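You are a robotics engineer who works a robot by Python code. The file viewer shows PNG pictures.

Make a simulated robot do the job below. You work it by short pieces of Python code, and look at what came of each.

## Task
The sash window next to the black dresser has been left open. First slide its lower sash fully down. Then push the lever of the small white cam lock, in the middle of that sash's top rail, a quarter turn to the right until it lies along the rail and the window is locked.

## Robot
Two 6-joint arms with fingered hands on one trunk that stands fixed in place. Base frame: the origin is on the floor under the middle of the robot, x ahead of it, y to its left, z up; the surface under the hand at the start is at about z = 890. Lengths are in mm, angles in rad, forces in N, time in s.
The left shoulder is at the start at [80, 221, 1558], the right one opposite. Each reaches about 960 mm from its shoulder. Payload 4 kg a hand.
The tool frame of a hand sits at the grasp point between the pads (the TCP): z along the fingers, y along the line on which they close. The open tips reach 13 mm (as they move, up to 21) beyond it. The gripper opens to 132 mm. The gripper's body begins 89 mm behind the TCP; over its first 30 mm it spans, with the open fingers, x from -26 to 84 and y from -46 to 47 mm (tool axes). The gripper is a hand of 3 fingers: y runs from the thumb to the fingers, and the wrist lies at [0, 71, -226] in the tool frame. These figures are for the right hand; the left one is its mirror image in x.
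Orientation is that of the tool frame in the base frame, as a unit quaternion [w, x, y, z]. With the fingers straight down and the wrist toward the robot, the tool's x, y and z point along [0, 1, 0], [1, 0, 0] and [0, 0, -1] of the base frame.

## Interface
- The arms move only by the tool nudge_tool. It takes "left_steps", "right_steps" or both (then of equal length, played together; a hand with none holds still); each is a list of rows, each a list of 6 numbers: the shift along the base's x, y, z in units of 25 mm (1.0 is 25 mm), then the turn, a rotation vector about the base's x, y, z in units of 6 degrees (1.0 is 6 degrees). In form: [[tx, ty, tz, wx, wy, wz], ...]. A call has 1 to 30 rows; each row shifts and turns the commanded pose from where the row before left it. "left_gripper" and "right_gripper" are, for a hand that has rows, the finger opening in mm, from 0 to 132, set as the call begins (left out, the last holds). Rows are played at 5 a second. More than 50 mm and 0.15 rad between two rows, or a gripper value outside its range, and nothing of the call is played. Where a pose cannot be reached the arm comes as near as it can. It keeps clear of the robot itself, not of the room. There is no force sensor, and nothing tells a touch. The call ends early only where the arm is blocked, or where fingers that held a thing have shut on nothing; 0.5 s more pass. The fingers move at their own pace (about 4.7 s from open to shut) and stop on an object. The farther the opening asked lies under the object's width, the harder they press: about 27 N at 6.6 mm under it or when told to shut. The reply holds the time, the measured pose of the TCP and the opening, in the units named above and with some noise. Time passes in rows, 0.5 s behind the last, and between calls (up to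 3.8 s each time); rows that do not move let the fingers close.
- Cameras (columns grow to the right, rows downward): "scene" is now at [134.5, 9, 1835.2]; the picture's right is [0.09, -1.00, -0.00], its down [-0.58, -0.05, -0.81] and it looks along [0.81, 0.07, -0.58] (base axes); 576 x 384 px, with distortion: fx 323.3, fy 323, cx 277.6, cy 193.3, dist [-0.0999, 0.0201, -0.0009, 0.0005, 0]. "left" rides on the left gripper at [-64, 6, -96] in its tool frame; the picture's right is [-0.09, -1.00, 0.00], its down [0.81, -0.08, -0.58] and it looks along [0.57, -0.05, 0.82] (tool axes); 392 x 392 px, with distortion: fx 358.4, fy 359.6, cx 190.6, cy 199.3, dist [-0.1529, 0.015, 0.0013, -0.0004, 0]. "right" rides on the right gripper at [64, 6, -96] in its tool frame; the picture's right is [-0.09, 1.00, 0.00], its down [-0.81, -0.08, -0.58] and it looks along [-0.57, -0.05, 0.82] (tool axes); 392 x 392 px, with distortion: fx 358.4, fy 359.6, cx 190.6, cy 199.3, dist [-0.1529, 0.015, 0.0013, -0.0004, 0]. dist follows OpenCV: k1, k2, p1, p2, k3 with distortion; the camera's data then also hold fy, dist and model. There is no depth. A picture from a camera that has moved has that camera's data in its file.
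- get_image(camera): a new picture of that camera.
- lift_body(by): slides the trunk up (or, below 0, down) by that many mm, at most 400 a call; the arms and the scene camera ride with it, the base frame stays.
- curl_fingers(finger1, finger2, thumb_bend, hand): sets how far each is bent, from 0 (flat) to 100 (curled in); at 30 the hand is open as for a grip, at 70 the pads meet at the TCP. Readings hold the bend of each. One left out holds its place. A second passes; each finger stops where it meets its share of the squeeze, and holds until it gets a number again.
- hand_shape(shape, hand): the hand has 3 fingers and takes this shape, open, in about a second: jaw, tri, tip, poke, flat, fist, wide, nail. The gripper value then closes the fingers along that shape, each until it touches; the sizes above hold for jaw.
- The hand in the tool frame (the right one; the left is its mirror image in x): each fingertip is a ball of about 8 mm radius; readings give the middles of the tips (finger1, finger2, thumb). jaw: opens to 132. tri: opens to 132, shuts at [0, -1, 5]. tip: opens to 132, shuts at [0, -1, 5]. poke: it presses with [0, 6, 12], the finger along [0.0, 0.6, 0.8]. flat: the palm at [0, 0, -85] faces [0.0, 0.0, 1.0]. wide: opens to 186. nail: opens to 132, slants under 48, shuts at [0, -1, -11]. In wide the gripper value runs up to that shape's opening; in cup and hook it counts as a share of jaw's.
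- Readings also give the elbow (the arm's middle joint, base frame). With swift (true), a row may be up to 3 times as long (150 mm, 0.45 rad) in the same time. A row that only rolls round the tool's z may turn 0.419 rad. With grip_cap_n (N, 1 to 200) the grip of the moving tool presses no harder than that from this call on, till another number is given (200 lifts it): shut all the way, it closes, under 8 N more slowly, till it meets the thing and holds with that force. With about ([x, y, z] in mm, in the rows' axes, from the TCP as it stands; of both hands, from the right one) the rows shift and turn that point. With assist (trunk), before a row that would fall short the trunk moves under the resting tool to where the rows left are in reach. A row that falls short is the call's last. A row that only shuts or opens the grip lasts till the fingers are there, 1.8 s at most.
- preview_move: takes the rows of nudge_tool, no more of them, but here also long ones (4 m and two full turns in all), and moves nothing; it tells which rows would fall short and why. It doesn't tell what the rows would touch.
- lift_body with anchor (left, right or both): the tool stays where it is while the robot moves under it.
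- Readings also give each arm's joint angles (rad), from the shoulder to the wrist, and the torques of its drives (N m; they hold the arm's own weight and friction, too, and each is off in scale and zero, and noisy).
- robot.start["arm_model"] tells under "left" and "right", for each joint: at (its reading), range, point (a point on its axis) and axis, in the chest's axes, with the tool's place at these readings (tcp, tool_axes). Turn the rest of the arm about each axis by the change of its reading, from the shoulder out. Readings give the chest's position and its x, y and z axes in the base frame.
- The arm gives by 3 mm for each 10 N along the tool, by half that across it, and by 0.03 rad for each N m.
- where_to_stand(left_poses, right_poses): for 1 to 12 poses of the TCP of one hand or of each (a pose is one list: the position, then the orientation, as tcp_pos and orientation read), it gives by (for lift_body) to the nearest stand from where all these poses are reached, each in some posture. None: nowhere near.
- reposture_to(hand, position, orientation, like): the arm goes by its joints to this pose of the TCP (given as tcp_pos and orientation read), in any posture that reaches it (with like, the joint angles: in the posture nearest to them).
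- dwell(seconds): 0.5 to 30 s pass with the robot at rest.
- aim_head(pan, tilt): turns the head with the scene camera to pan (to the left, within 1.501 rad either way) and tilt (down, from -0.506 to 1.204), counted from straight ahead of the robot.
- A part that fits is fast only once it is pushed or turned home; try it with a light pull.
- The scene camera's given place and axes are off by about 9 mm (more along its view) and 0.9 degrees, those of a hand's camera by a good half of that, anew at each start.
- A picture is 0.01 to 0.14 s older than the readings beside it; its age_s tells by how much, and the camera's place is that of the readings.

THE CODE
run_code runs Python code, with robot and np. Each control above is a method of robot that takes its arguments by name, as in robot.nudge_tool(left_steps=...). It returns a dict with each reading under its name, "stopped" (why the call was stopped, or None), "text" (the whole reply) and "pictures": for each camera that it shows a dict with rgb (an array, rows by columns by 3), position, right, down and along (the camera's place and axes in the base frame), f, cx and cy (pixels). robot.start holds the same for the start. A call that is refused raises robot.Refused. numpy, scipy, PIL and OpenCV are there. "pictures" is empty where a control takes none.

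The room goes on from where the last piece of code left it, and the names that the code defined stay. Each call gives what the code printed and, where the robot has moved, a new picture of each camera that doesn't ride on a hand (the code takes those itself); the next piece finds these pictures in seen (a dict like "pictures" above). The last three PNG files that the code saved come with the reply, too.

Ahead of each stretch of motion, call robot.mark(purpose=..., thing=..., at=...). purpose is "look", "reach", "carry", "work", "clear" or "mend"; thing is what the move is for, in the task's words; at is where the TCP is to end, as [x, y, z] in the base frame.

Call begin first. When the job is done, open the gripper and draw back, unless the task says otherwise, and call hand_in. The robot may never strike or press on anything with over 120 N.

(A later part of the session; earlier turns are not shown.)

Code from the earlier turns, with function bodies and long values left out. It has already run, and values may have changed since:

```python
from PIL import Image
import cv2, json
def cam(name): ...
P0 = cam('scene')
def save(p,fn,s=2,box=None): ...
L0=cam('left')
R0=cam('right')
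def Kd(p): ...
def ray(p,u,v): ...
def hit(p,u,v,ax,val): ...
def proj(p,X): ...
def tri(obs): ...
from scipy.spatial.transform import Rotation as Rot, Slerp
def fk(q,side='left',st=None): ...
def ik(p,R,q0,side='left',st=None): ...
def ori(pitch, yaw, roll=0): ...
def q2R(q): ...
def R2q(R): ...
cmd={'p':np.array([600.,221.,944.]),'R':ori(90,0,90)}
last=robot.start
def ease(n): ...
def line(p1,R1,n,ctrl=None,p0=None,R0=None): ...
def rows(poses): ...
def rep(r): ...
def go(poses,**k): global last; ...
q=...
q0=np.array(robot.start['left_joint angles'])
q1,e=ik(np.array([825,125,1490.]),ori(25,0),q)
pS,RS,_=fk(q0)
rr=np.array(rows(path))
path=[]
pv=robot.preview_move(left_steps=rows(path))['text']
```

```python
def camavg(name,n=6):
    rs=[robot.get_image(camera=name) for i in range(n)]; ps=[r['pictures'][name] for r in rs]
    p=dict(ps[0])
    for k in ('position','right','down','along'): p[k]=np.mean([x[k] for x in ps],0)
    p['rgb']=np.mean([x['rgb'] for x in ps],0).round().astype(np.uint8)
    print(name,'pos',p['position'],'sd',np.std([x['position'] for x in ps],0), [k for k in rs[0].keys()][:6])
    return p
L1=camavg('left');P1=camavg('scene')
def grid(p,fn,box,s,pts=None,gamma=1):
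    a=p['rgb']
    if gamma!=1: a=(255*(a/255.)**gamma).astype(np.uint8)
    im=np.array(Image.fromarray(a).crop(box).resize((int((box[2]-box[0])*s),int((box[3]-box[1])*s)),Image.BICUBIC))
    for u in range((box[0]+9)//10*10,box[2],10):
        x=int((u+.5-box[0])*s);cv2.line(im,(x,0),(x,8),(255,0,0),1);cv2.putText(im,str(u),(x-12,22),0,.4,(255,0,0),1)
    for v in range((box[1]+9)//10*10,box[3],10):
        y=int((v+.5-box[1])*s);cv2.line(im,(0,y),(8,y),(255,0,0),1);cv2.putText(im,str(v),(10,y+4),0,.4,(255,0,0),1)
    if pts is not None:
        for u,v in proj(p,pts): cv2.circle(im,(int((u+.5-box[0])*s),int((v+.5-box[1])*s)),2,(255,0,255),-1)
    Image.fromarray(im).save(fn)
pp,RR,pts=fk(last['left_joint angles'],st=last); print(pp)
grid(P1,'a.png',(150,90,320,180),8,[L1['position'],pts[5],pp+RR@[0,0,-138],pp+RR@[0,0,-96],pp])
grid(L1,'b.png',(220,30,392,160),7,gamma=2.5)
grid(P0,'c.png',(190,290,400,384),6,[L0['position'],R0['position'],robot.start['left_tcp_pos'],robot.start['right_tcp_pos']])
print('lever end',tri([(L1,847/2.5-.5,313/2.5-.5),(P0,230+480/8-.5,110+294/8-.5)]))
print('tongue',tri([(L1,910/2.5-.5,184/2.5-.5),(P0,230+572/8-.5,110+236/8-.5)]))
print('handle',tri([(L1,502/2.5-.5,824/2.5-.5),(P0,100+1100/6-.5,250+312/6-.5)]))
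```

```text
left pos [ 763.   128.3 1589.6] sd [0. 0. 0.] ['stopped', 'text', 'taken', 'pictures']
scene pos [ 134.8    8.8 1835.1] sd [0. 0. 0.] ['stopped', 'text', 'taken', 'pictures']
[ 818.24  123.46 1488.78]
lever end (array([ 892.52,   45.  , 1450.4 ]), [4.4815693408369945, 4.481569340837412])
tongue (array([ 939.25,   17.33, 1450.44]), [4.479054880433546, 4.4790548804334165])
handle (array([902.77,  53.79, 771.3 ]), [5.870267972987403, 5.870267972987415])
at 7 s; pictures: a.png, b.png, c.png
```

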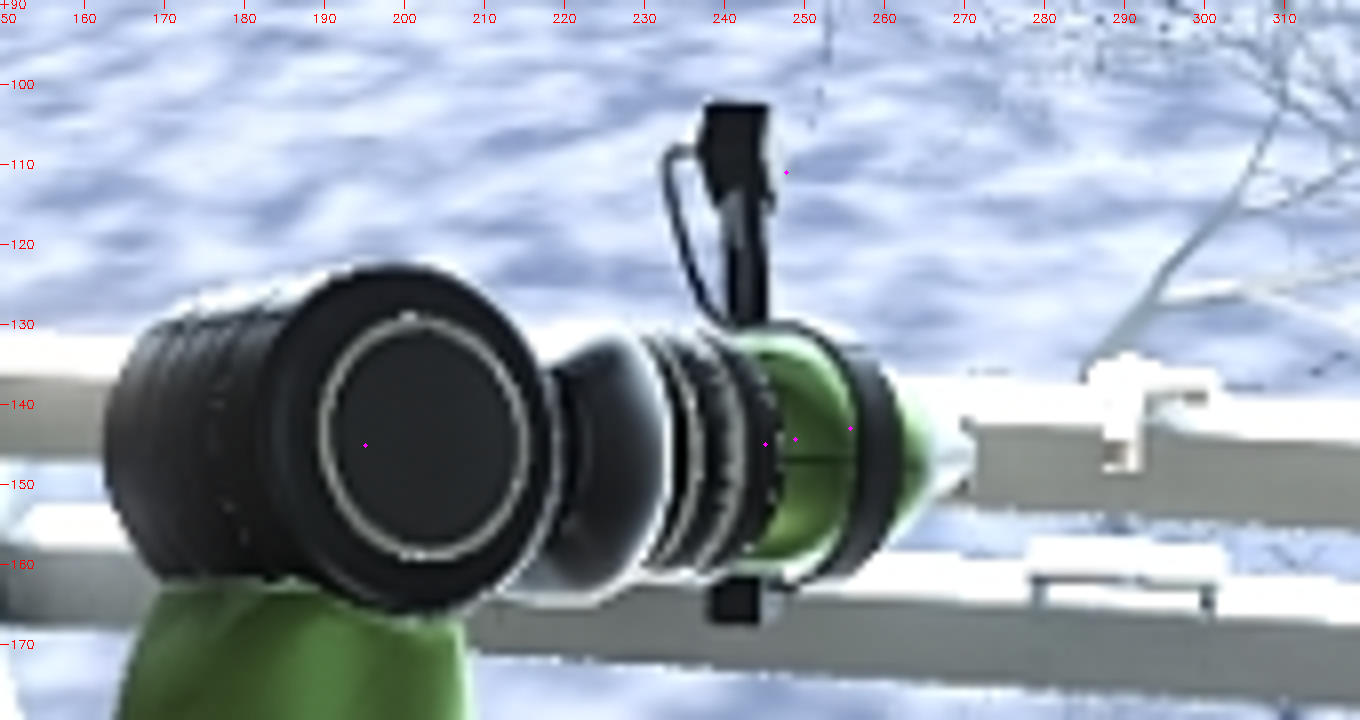

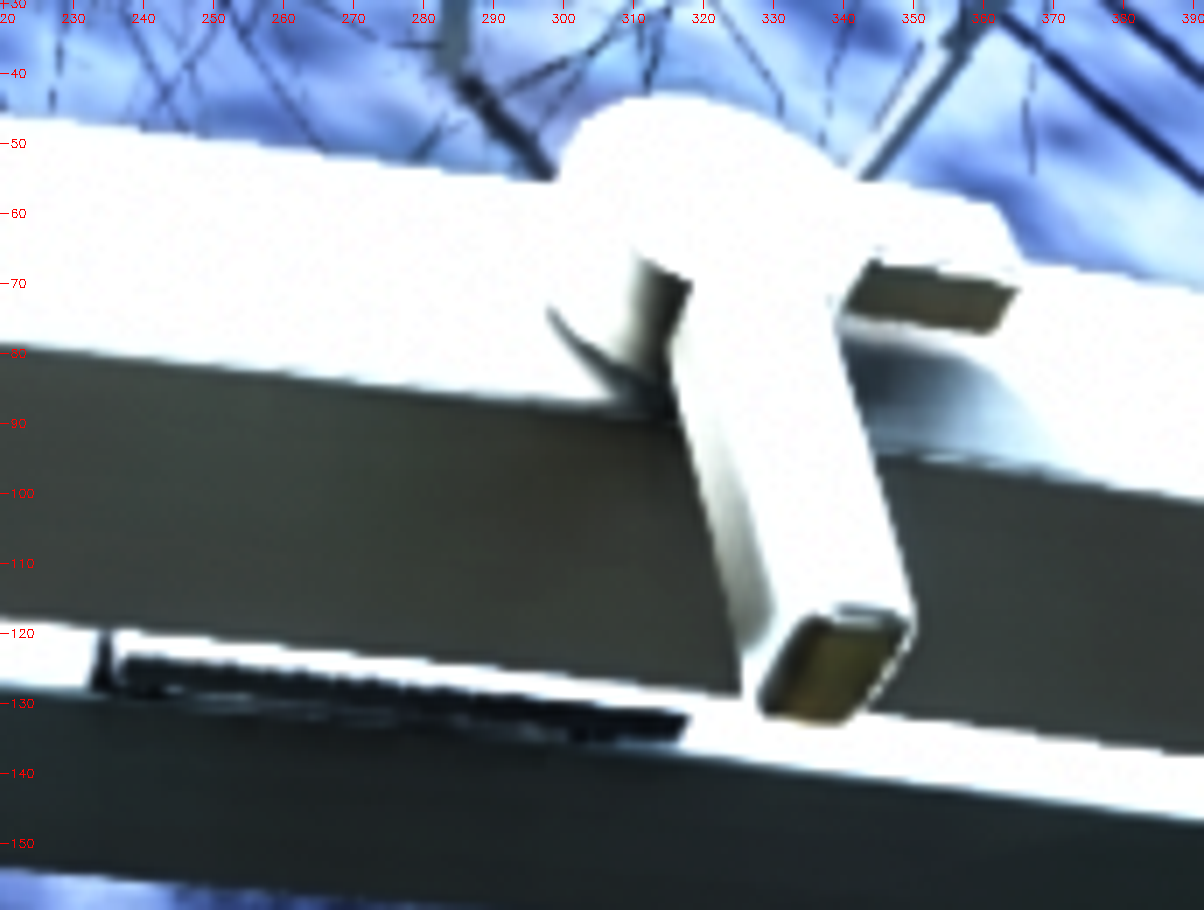

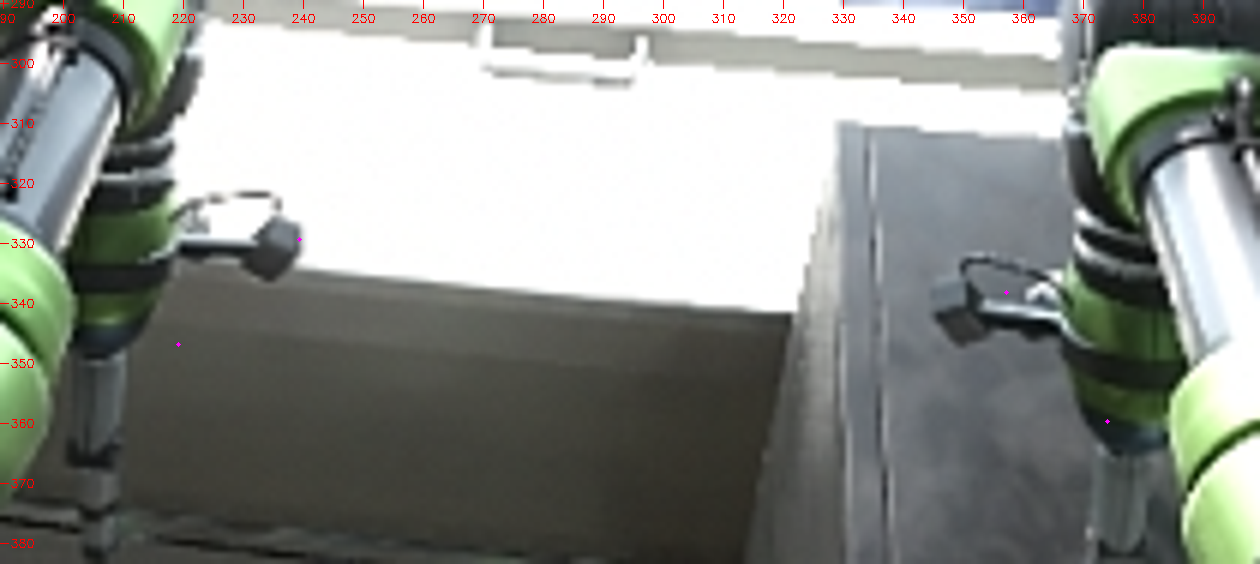

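```python
def S(u,v,du=5,dv=-1): return (P0,u+du,v+dv)
for dv in (0,-1,-2):
    print(dv,'lever end',tri([(L1,338.5,125),S(289.5,146.2,dv=dv)]))
    print('tongue',tri([(L1,363,74),S(301,139,dv=dv)]))
    print('keeper L foot',tri([(L1,234.5,127.5),S(279.5,165,dv=dv)]))
    print('handle',tri([(L1,502/2.5-.5,824/2.5-.5),S(100+1100/6-.5,250+312/6-.5,dv=dv)]))
for z in (1430,1440,1450):
    print(z,'front',[hit(L1,u,v,2,z) for u,v in [(0,63.5),(220,78.5),(390,100.5)]],'back',[hit(L1,u,v,2,z) for u,v in [(220,45.5),(390,71)]])
grid(L1,'a.png',(0,0,392,392),3,[np.array(last['left_tcp_pos'])+q2R(last['left_orientation'])@np.array(t) for t in last['left_fingertips']],gamma=1.5)
```

```text
0 lever end (array([ 906.39,   34.63, 1440.36]), [0.5531238220022756, 0.5531238220020795])
tongue (array([ 958.64,    4.77, 1438.46]), [1.362582913656095, 1.3625829136560843])
keeper L foot (array([1006.98,   69.93, 1319.55]), [2.6907486671471657, 2.690748667147145])
handle (array([906.59,  43.76, 763.92]), [3.6846890010499216, 3.6846890010499616])
-1 lever end (array([ 904.92,   35.27, 1443.09]), [0.5033986513304102, 0.5033986513304675])
tongue (array([ 957.43,    5.39, 1440.82]), [0.11209400343759456, 0.11209400343761924])
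keeper L foot (array([1002.41,   70.36, 1325.31]), [3.5095948196677615, 3.5095948196677664])
handle (array([905.27,  44.19, 772.04]), [4.053983910970559, 4.05398391097059])
-2 lever end (array([ 903.44,   35.91, 1445.81]), [1.5531129523478804, 1.5531129523481526])
tongue (array([ 956.17,    6.02, 1443.2 ]), [1.1316580820580713, 1.1316580820583126])
keeper L foot (array([ 997.88,   70.79, 1331.02]), [4.3172324642771605, 4.317232464277294])
handle (array([903.97,  44.62, 780.07]), [4.419711680836597, 4.4197116808366355])
1430 front [array([ 949.72,  252.78, 1430.  ]), array([ 947.81,  103.65, 1430.  ]), array([ 947.11,  -18.64, 1430.  ])] back [array([ 983.34,  103.3 , 1430.  ]), array([ 980.96,  -29.36, 1430.  ])]
1440 front [array([ 938.02,  244.98, 1440.  ]), array([ 936.23,  105.19, 1440.  ]), array([ 935.58,   -9.44, 1440.  ])] back [array([ 969.54,  104.86, 1440.  ]), array([ 967.31,  -19.48, 1440.  ])]
1450 front [array([ 926.32,  237.18, 1450.  ]), array([ 924.65,  106.74, 1450.  ]), array([ 924.04,   -0.23, 1450.  ])] back [array([ 955.73,  106.43, 1450.  ]), array([ 953.65,   -9.6 , 1450.  ])]
at 7 s; pictures: a.png
```

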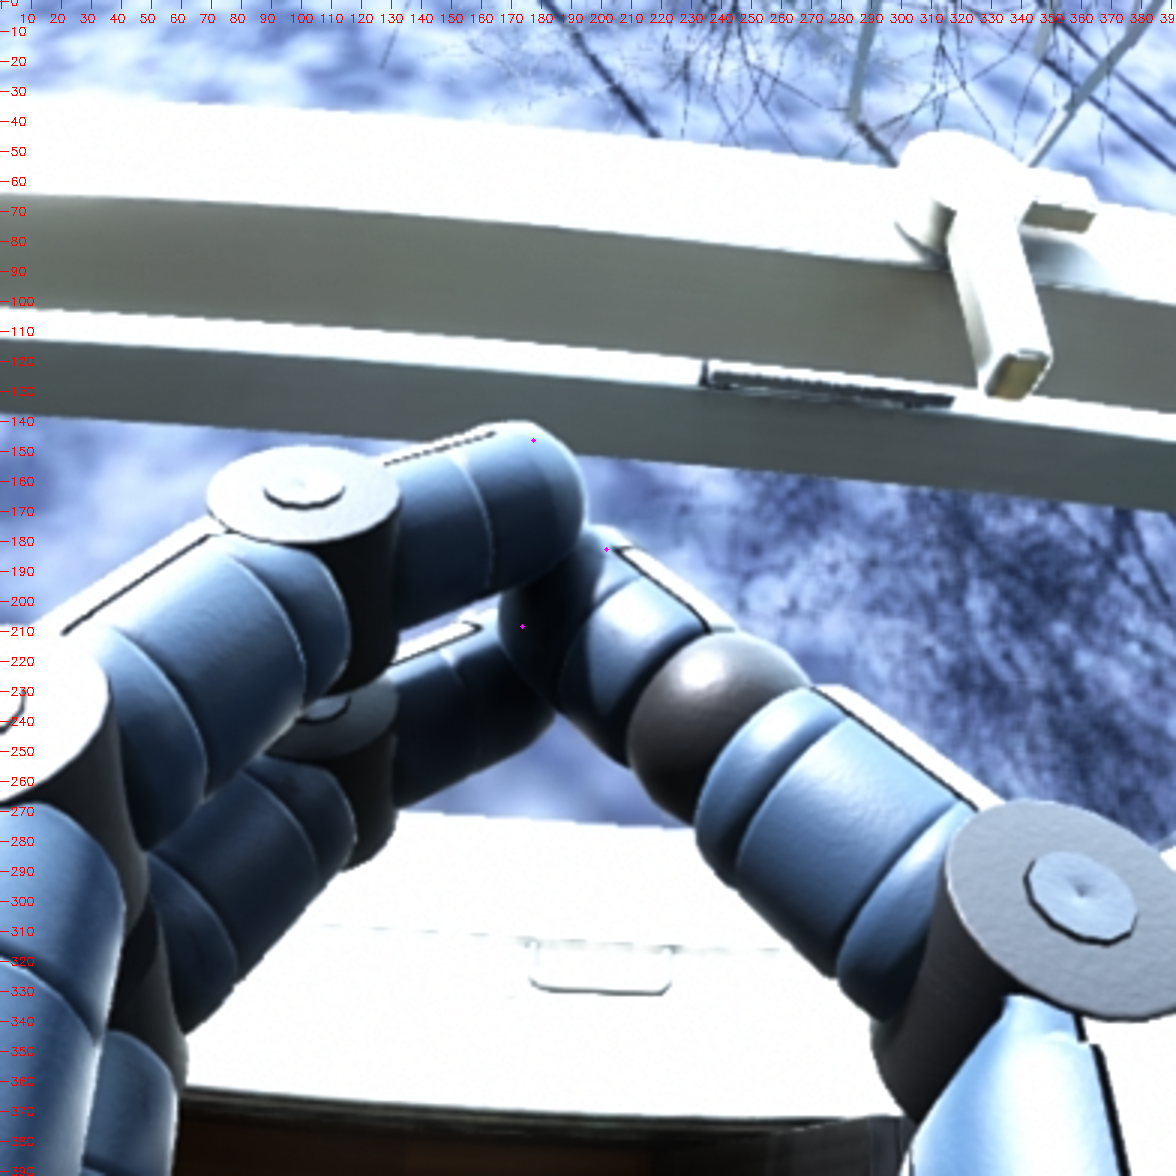

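```python
st1=last
robot.mark(purpose='reach',thing='top rail of the lower sash',at=[895,108,1474])
r=go(line([895,108,1474],ori(25,0),5)); st2=r
L2=camavg('left',4)
grid(L2,'a.png',(0,0,392,392),3,gamma=1.5)
grid(L2,'b.png',(220,70,392,260),6,gamma=2.5)
```

```text
t 8.0 stopped None tcp [894.1, 107.5, 1471.5] cmd [ 895.  108. 1474.] rot err deg [ 0.28  0.07 -0.23]
  q [-0.07, 0.939, 0.0, 1.361, 0.681, -1.232, 1.339] tau [-0.19, 20.95, 1.51, 7.97, 0.37, 0.86, -0.16] tips [[-11.4, 5.3, 5.3], [12.8, 4.9, 5.2], [-0.3, -4.1, 2.7]] chest [6.7, -0.9, 1563.4]
left pos [ 833.6  112.9 1570.1] sd [0. 0. 0.] ['stopped', 'text', 'taken', 'pictures']
at 8 s; pictures: scene, a.png, b.png
```

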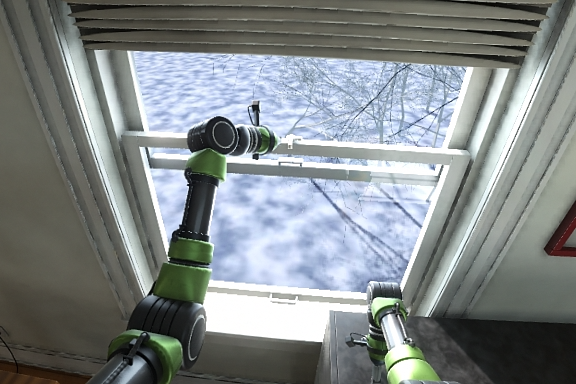

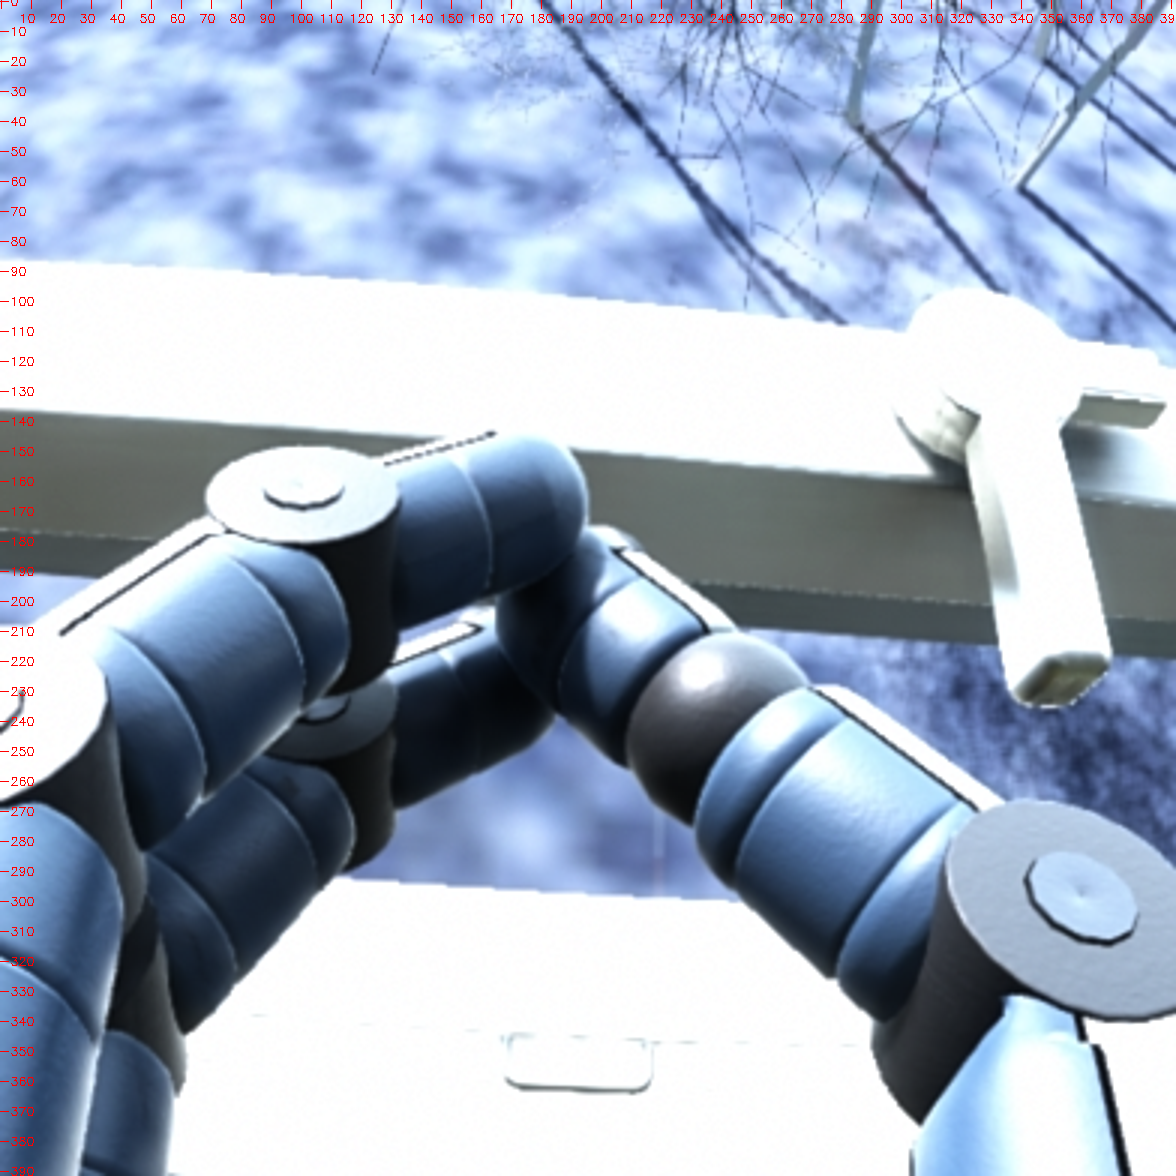

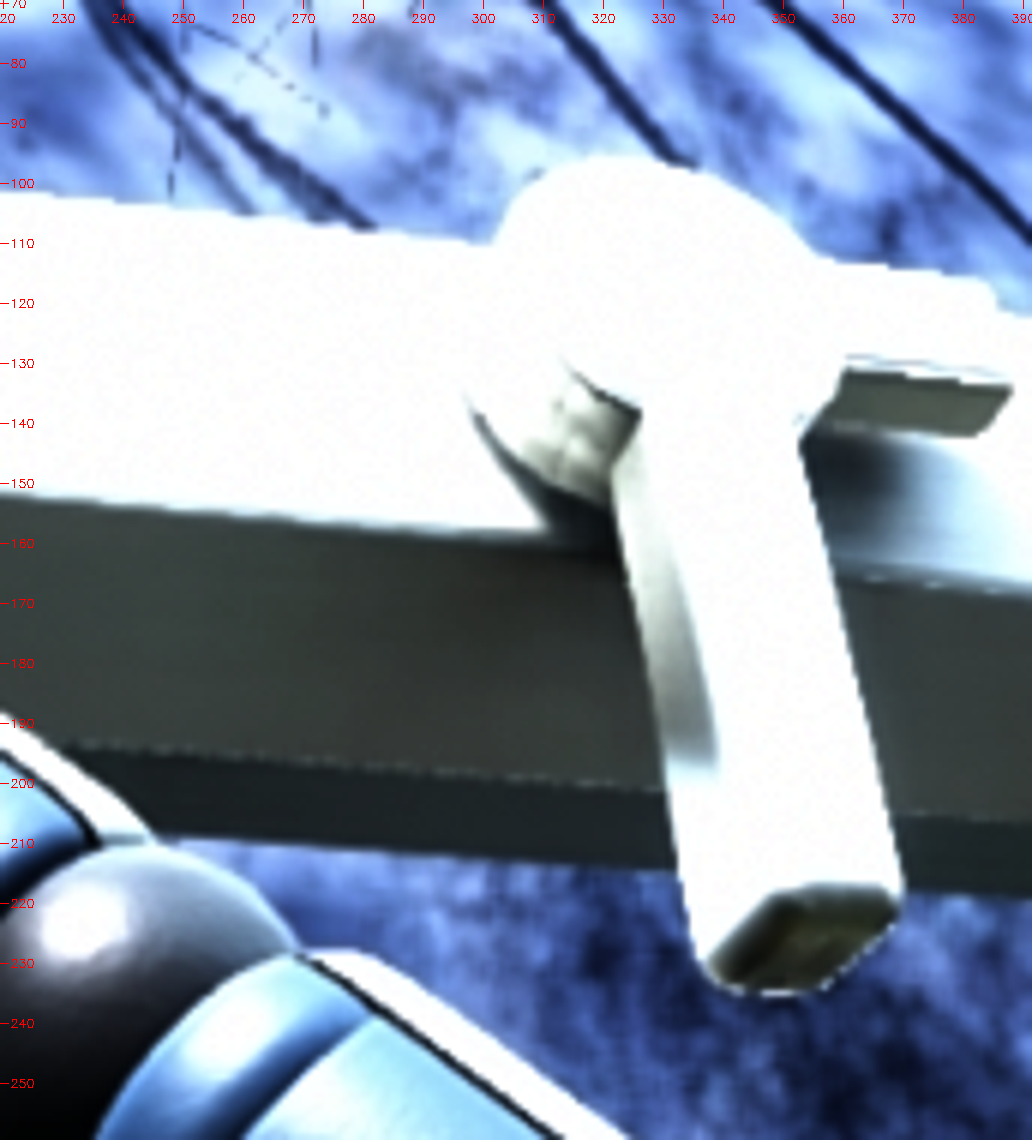

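```python
for st in (st1,st2): print(fk(st['left_joint angles'],st=st)[0], fk(st['left_joint angles'])[0], st['left_tcp_pos'])
# camera mount in the tool frame
Rt=q2R(st2['left_orientation']); 
mp=Rt.T@(L2['position']-np.array(st2['left_tcp_pos'])); mR=Rt.T@np.array([L2['right'],L2['down'],L2['along']]).T
print(mp,mR)
def handcam(pic,p,R,off=np.zeros(3)):
    o=dict(pic); o['position']=np.array(p)+R@(mp+mR@off); M=R@mR; o['right'],o['down'],o['along']=M.T; return o
def edge(obs,y=100):
    A=[];b=[]
    for p,u,v in obs:
        o,r=ray(p,u,v); n=np.array([r[2],-r[0]]); n/=np.linalg.norm(n); A.append(n); b.append(n@o[[0,2]])
    return np.linalg.lstsq(np.array(A),np.array(b),rcond=None)[0]
for off in (np.zeros(3),np.array([2.9,-5.5,0])):
  for a,b in [([825,125,1490],[895,108,1474]),(st1['left_tcp_pos'],st2['left_tcp_pos'])]:
    A=handcam(L1,a,ori(25,0),off);B=handcam(L2,b,ori(25,0),off)
    print(off,a)
    print(' lever end',tri([(A,338.5,125),(B,353.5,226)]))
    print(' tongue top',tri([(A,365,70.5),(B,388.3,133.3)]),'bot',tri([(A,361,77.3),(B,382.5,142.2)]))
    print(' lever root L',tri([(A,318.5,69.7),(B,326.3,137.8)]))
    print(' front',edge([(A,220,78.5),(B,220,151.5)]),'back',edge([(A,220,45.5),(B,220,101.2)]),'front low',edge([(A,220,118),(B,232,193.5)]),'upper low',edge([(A,220,153.5),(B,250,209)]))
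```

```text
[ 818.24  123.46 1488.78] [ 818.04  123.65 1488.84] [823.8, 123.0, 1491.8]
[ 889.37  106.64 1472.52] [ 888.51  107.33 1470.25] [894.1, 107.5, 1471.5]
[-63.65   5.64 -96.58] [[-0.09  0.81  0.57]
 [-1.   -0.08 -0.05]
 [ 0.   -0.58  0.82]]
[0. 0. 0.] [825, 125, 1490]
 lever end (array([ 896.63,   41.93, 1452.78]), [1.4139987549927866, 1.4139987549927409])
 tongue top (array([ 948.1 ,   12.47, 1453.05]), [1.6037111946496725, 1.6037111946496905]) bot (array([ 945.55,   14.11, 1449.06]), [1.5508708137401368, 1.5508708137400626])
 lever root L (array([ 941.3 ,   46.  , 1452.58]), [1.1817559230643533, 1.181755923064315])
 front [ 939.75 1437.22] back [ 972.9  1437.63] front low [ 936.59 1404.93] upper low [ 985.15 1301.82]
[0. 0. 0.] [823.8, 123.0, 1491.8]
 lever end (array([ 892.86,   43.19, 1456.46]), [0.31859901106434635, 0.31859901106447264])
 tongue top (array([ 942.52,   14.73, 1456.77]), [0.3798680977025843, 0.37986809770212665]) bot (array([ 939.81,   16.5 , 1453.14]), [0.3959104573145221, 0.3959104573142466])
 lever root L (array([ 932.08,   49.31, 1459.95]), [0.44786585537997087, 0.4478658553800608])
 front [ 929.25 1447.04] back [ 955.67 1451.02] front low [ 928.75 1413.81] upper low [ 976.38 1313.45]
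[ 2.9 -5.5  0. ] [825, 125, 1490]
 lever end (array([ 901.51,   39.47, 1455.74]), [1.4139987549927506, 1.4139987549927828])
 tongue top (array([ 952.98,   10.01, 1456.01]), [1.6037111946496092, 1.6037111946497686]) bot (array([ 950.43,   11.65, 1452.02]), [1.5508708137400746, 1.5508708137401186])
 lever root L (array([ 946.18,   43.54, 1455.54]), [1.1817559230643, 1.1817559230643853])
 front [ 944.63 1440.18] back [ 977.78 1440.59] front low [ 941.47 1407.89] upper low [ 990.03 1304.78]
[ 2.9 -5.5  0. ] [823.8, 123.0, 1491.8]
 lever end (array([ 897.74,   40.73, 1459.42]), [0.31859901106440647, 0.31859901106441657])
 tongue top (array([ 947.4 ,   12.27, 1459.73]), [0.37986809770249785, 0.3798680977022102]) bot (array([ 944.69,   14.03, 1456.1 ]), [0.3959104573144521, 0.39591045731432734])
 lever root L (array([ 936.96,   46.85, 1462.91]), [0.4478658553800513, 0.4478658553799791])
 front [ 934.13 1450.  ] back [ 960.55 1453.99] front low [ 933.63 1416.77] upper low [ 981.26 1316.42]
at 8 s; pictures: none, as the robot has not moved
```

```python
robot.mark(purpose='reach',thing='top rail of the lower sash',at=[954,106,1480])
r=go(line([954,106,1480],ori(25,0),5,ctrl=[925,107,1488])); st3=r
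L3=camavg('left',4)
grid(L3,'a.png',(0,0,392,392),3,gamma=1.5)
grid(L3,'b.png',(220,150,392,340),6,gamma=2.5)
print(fk(r['left_joint angles'])[0])
```

```text
t 9.6 stopped None tcp [955.2, 105.4, 1480.0] cmd [ 954.  106. 1480.] rot err deg [ 0.32  0.16 -0.07]
  q [-0.066, 1.115, 0.0, 1.009, 0.731, -1.1, 1.213] tau [-0.08, 22.66, 1.58, 8.23, 0.34, 0.74, -0.14] tips [[-11.4, 5.3, 5.3], [12.8, 4.9, 5.2], [-0.3, -4.1, 2.7]] chest [6.7, -0.8, 1563.4]
left pos [ 892.5  110.9 1577.2] sd [0. 0. 0.] ['stopped', 'text', 'taken', 'pictures']
[ 947.63  106.35 1477.78]
at 10 s; pictures: scene, a.png, b.png
```

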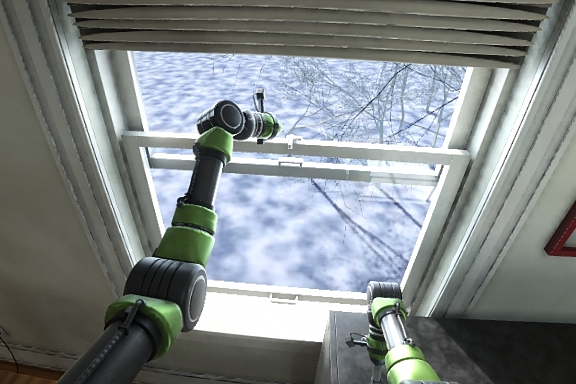

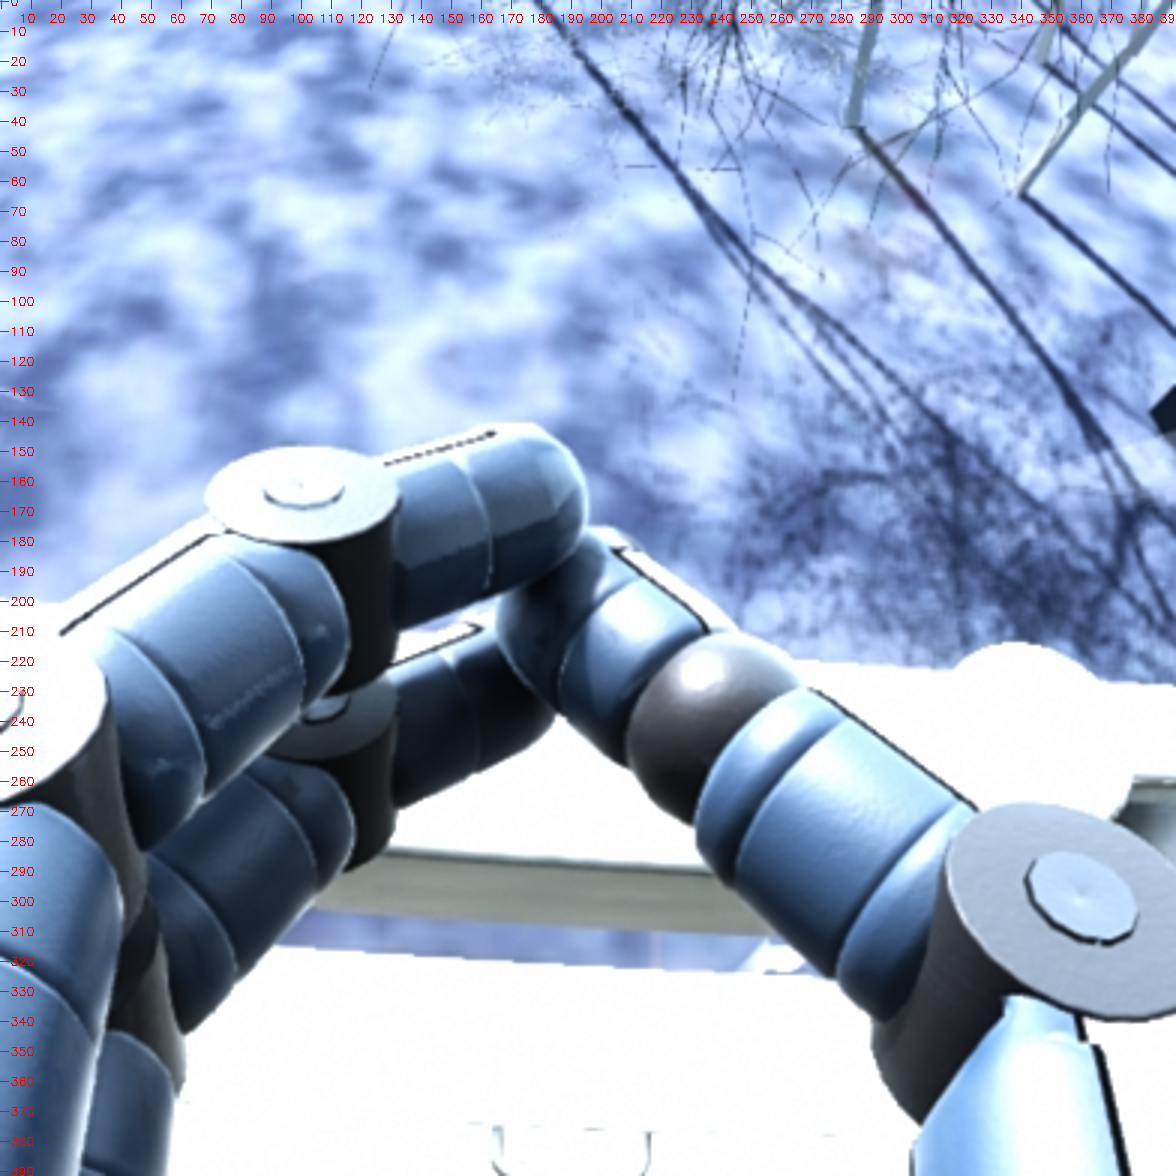

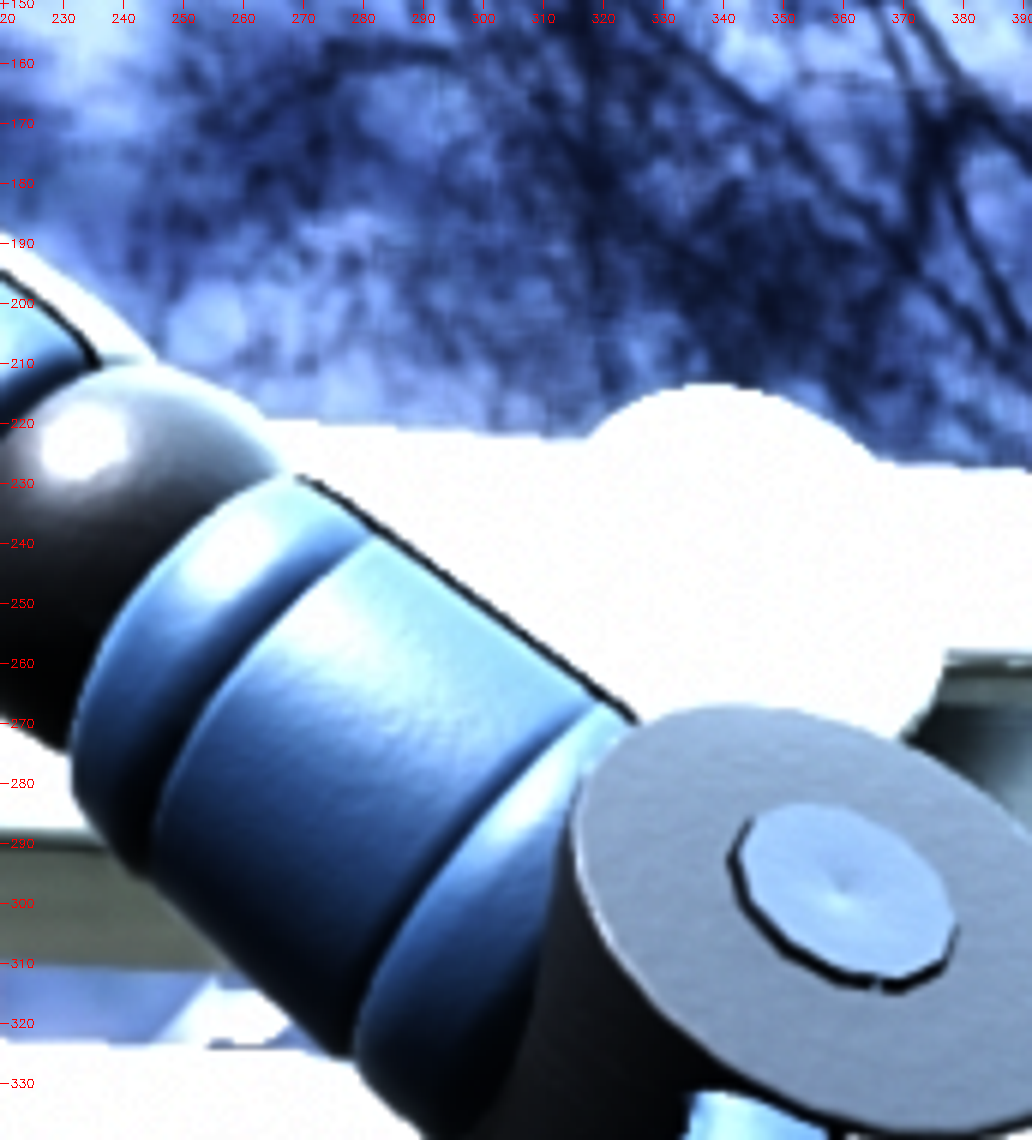

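```python
off=np.array([2.9,-5.5,0])
A=handcam(L1,[824.3,123.8,1490.7],ori(25,0),off);B=handcam(L2,[894.6,107.5,1472.7],ori(25,0),off);C=handcam(L3,[954.3,106,1480],ori(25,0),off)
fr=edge([(A,220,78.5),(B,220,151.5),(C,220,288)]); bk=edge([(A,220,45.5),(B,220,101.2),(C,270,219.5)]); fl=edge([(A,220,118),(B,232,193.5),(C,220,309.5)])
print('front',fr,'back',bk,'front low',fl)
print('BC front',edge([(B,220,151.5),(C,220,288)]),edge([(B,220,101.2),(C,270,219.5)]))
print('tongue root',tri([(A,344,67),(B,360.5,130.5),(C,377,260)]))
for x in (bk[0],bk[0]+4):
    print('upper rail top',hit(A,220,126.5,0,x),'low',hit(A,220,153.5,0,x),hit(B,250,209,0,x))
    print('scene',hit(P0,260+5,141.6,0,fr[0]),hit(P0,260+5,164.2,0,x))
for z in (1440,1400,1360,1330): print(z,ik(np.array([954,106,z]),ori(25,0),last['left_joint angles']))
```

```text
front [ 938.08 1446.22] back [ 968.93 1447.32] front low [ 937.46 1412.24]
BC front [ 937.63 1447.35] [ 968.6  1447.84]
tongue root (array([ 948.11,   26.75, 1459.24]), [0.6222512839833467, 0.49946873623121546, 0.18851354531522463])
upper rail top [ 968.93   91.3  1368.44] low [ 968.93   85.63 1331.98] [ 968.93   50.69 1340.65]
scene [ 938.08  117.98 1434.02] [ 968.93  123.84 1343.4 ]
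upper rail top [ 972.93   90.58 1363.97] low [ 972.93   84.81 1326.78] [ 972.93   48.84 1333.47]
scene [ 938.08  117.98 1434.02] [ 972.93  124.39 1341.04]
1440 (array([-0.07,  1.08,  0.  ,  0.96,  0.76, -1.04,  1.15]), np.float64(1.7982824854180238e-13))
1400 (array([-0.07,  1.03,  0.  ,  0.94,  0.79, -0.99,  1.1 ]), np.float64(3.546931112038189e-13))
1360 (array([-0.07,  0.99,  0.  ,  0.9 ,  0.83, -0.93,  1.02]), np.float64(2.4963766426482427e-13))
1330 (array([-0.07,  0.97,  0.  ,  0.86,  0.87, -0.89,  0.96]), np.float64(2.589480913634862e-13))
at 10 s; pictures: none, as the robot has not moved
```

```python
robot.mark(purpose='work',thing='lower sash',at=[953,106,1368])
r=go(line([953,106,1386],ori(25,0),12)); st4=r
L4=camavg('left',4);P4=camavg('scene',4)
grid(L4,'a.png',(0,0,392,392),3,gamma=1.5)
grid(P4,'b.png',(240,120,480,210),6)
print(fk(r['left_joint angles'])[0])
```

```text
t 12.4 stopped None tcp [951.3, 105.7, 1390.5] cmd [ 953.  106. 1386.] rot err deg [ 0.22 -0.5  -0.13]
  q [-0.068, 0.99, 0.0, 0.983, 0.794, -0.983, 1.084] tau [-0.57, 15.62, 1.61, 4.48, 0.12, -0.86, 0.72] tips [[-11.4, 5.3, 5.3], [12.8, 4.9, 5.2], [-0.3, -4.1, 2.7]] chest [4.8, 1.4, 1562.1]
left pos [ 890.8  111.  1487.9] sd [0. 0. 0.] ['stopped', 'text', 'taken', 'pictures']
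scene pos [ 133.6    8.6 1835.2] sd [0. 0. 0.] ['stopped', 'text', 'taken', 'pictures']
[ 948.02  105.01 1388.36]
at 12 s; pictures: scene, a.png, b.png
```

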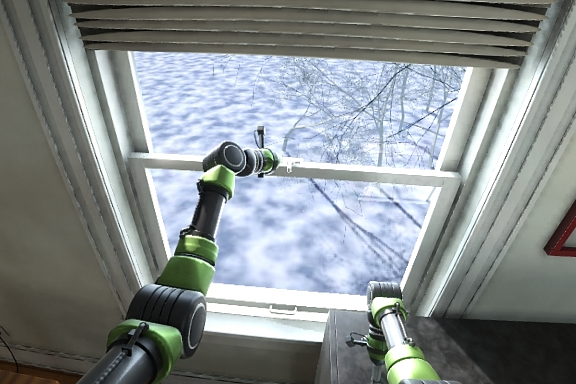

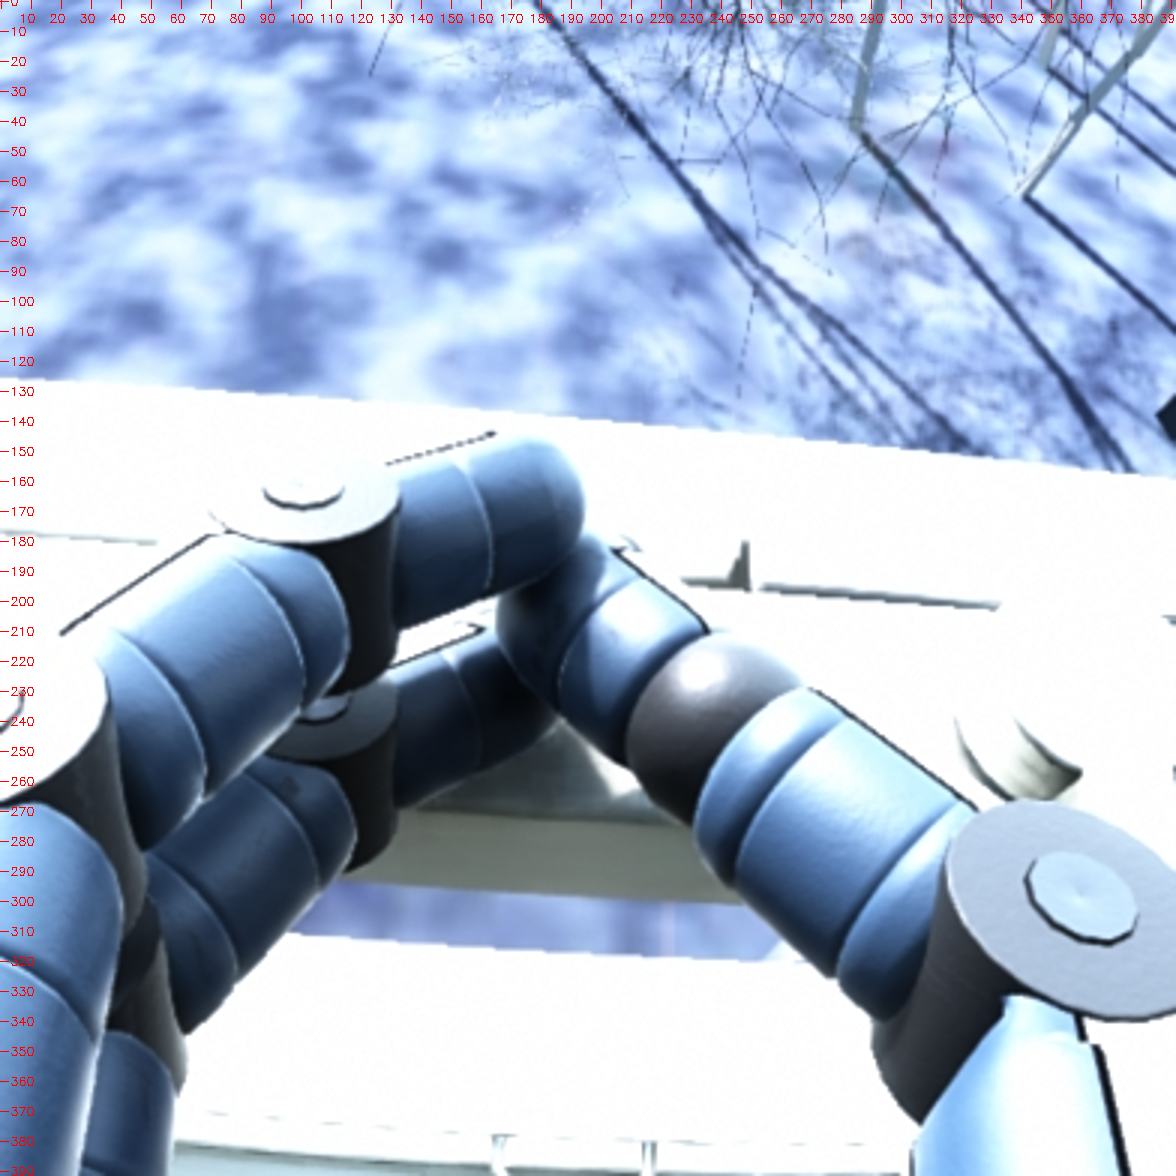

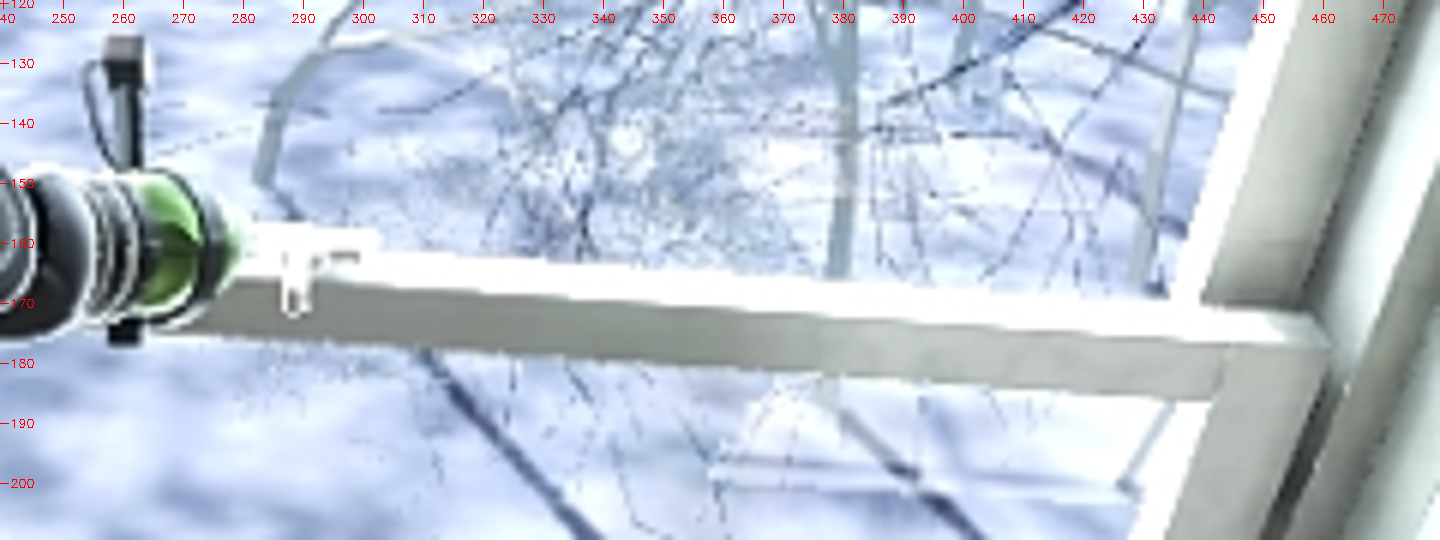

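```python
r=go(line([953,106,1378],ori(25,0),3)); st5=r
L5=camavg('left',4);P5=camavg('scene',4)
grid(L5,'a.png',(0,0,392,392),3,gamma=1.5)
grid(P5,'b.png',(130,260,370,350),6)
grid(P4,'c.png',(130,260,370,350),6)
print(fk(r['left_joint angles'])[0])
```

```text
t 13.4 stopped None tcp [951.7, 105.5, 1384.1] cmd [ 953.  106. 1378.] rot err deg [ 0.22 -0.6  -0.13]
  q [-0.068, 0.983, 0.0, 0.979, 0.801, -0.974, 1.073] tau [-0.42, 14.77, 0.87, 3.84, 0.14, -0.85, 0.71] tips [[-11.4, 5.3, 5.3], [12.8, 4.9, 5.2], [-0.3, -4.1, 2.7]] chest [4.8, 1.4, 1562.2]
left pos [ 890.6  110.6 1482.4] sd [0. 0. 0.] ['stopped', 'text', 'taken', 'pictures']
scene pos [ 133.6    8.7 1835.3] sd [0. 0. 0.] ['stopped', 'text', 'taken', 'pictures']
[ 948.01  104.87 1382.82]
at 13 s; pictures: scene, a.png, b.png, c.png
```

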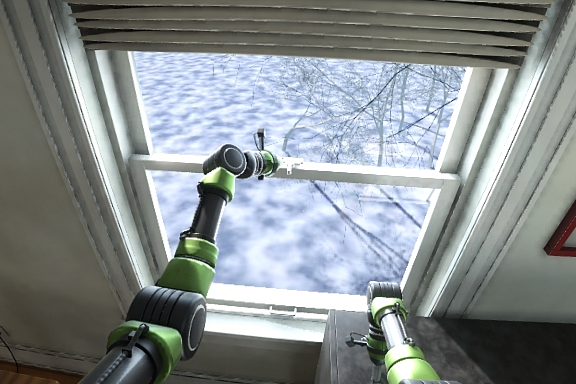

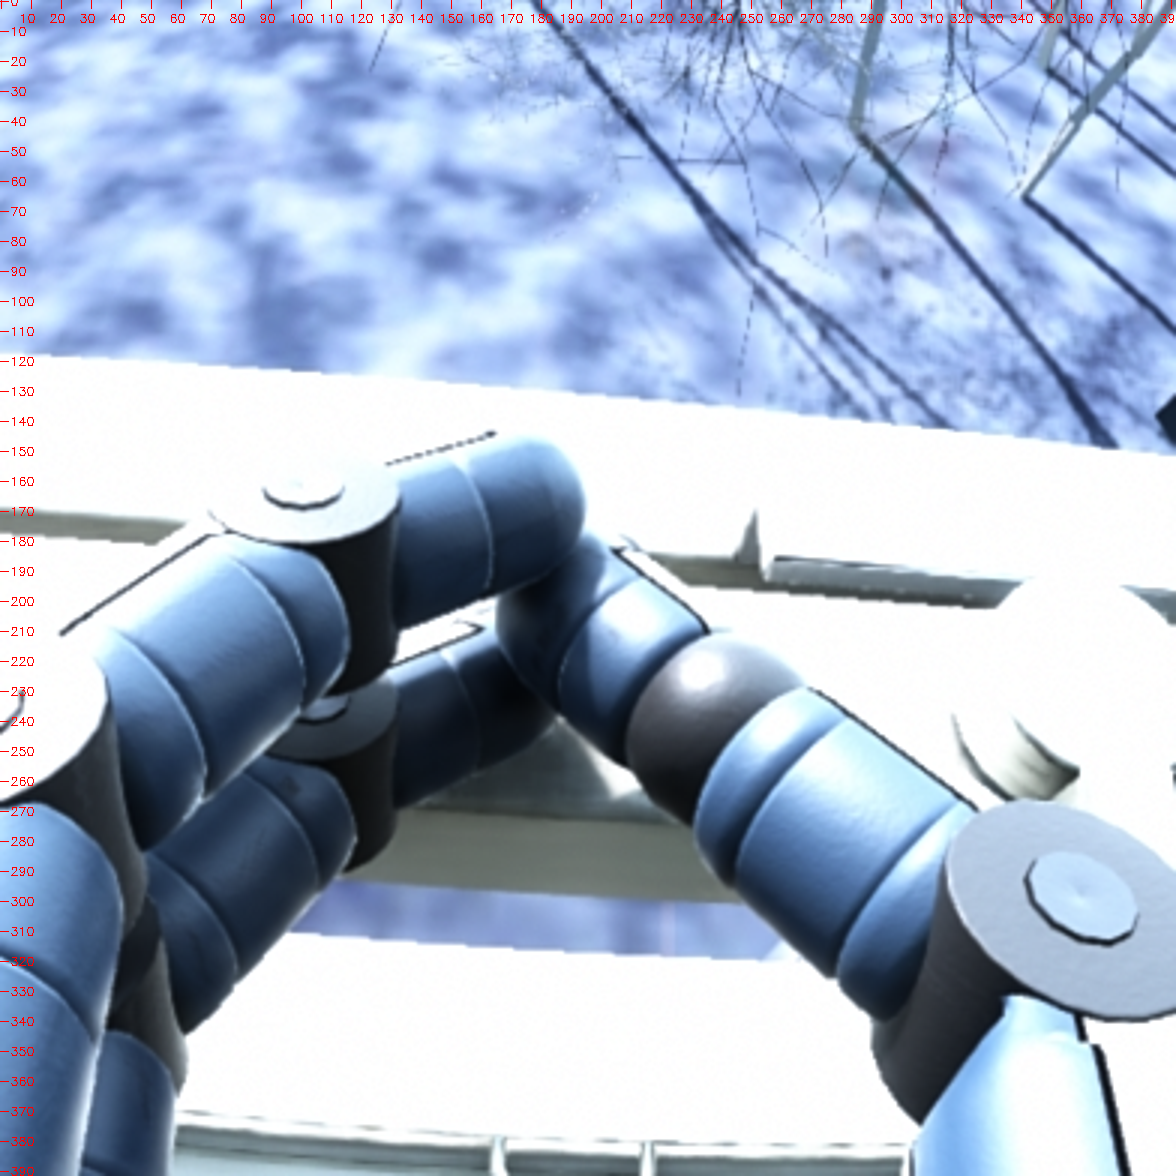

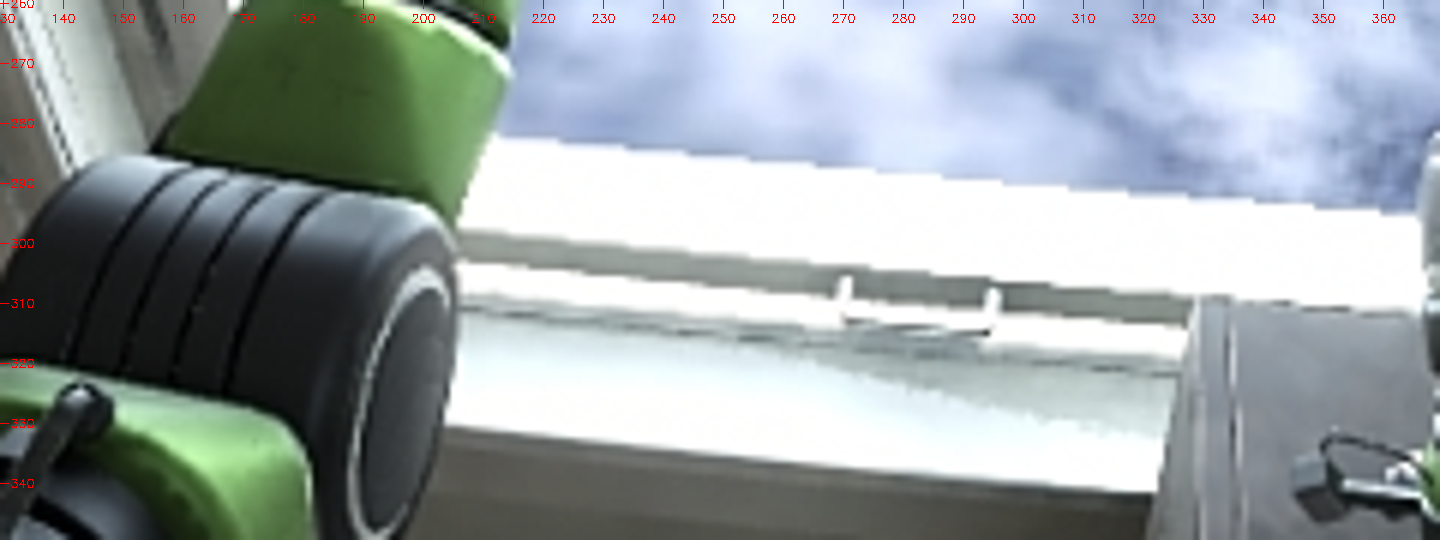

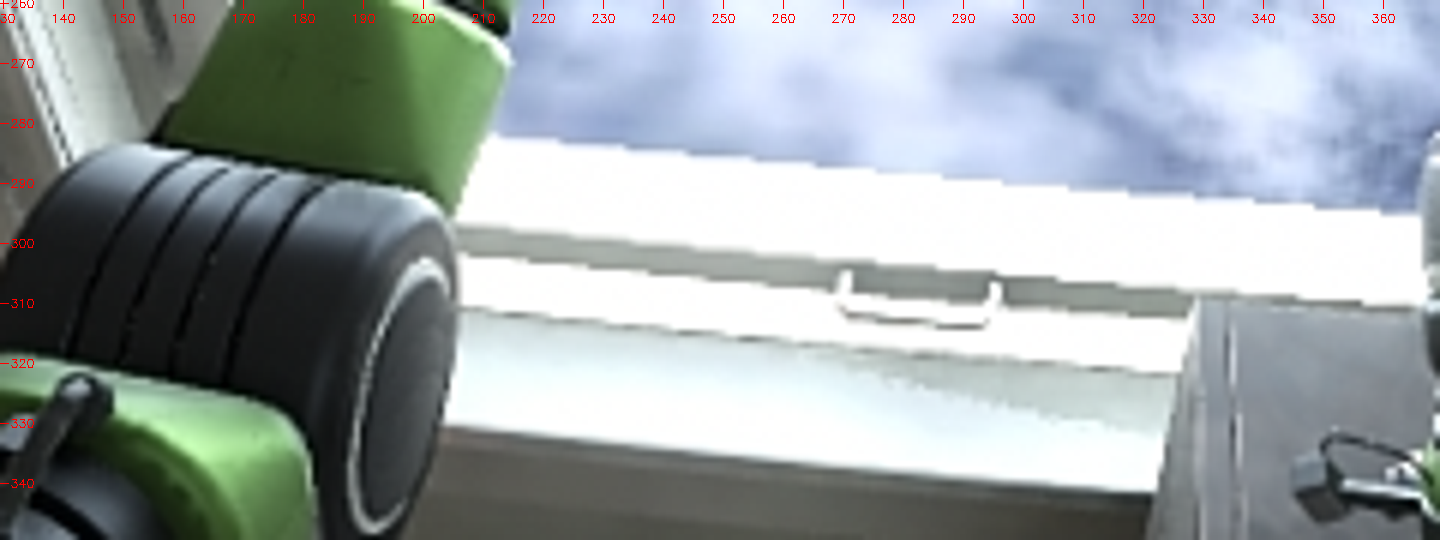

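```python
Rl=Rot.from_rotvec(np.radians([0,-0.6,0])).as_matrix()@ori(25,0)
D=handcam(L4,[952.5,105.7,1390.3],Rl,off);E=handcam(L5,[952.5,105.5,1384.4],Rl,off)
print('upper front top',edge([(A,220,126.5),(E,235,184.5)]),edge([(A,220,126.5),(D,235,192.5)]))
print('keeper L',tri([(A,234.5,127.5),(E,249,185)]))
print('lower rail now',hit(E,220,274,0,938),hit(E,235,195.5,0,969))
print('upper back',hit(E,220,140,2,1350))
```

```text
upper front top [ 984.18 1351.41] [ 982.39 1353.4 ]
keeper L (array([ 982.31,   75.4 , 1354.36]), [0.6544391552569979, 0.6544391552569387])
lower rail now [ 938.     89.13 1362.61] [ 969.     83.78 1366.58]
upper back [1010.54   86.96 1350.  ]
at 13 s; pictures: none, as the robot has not moved
```

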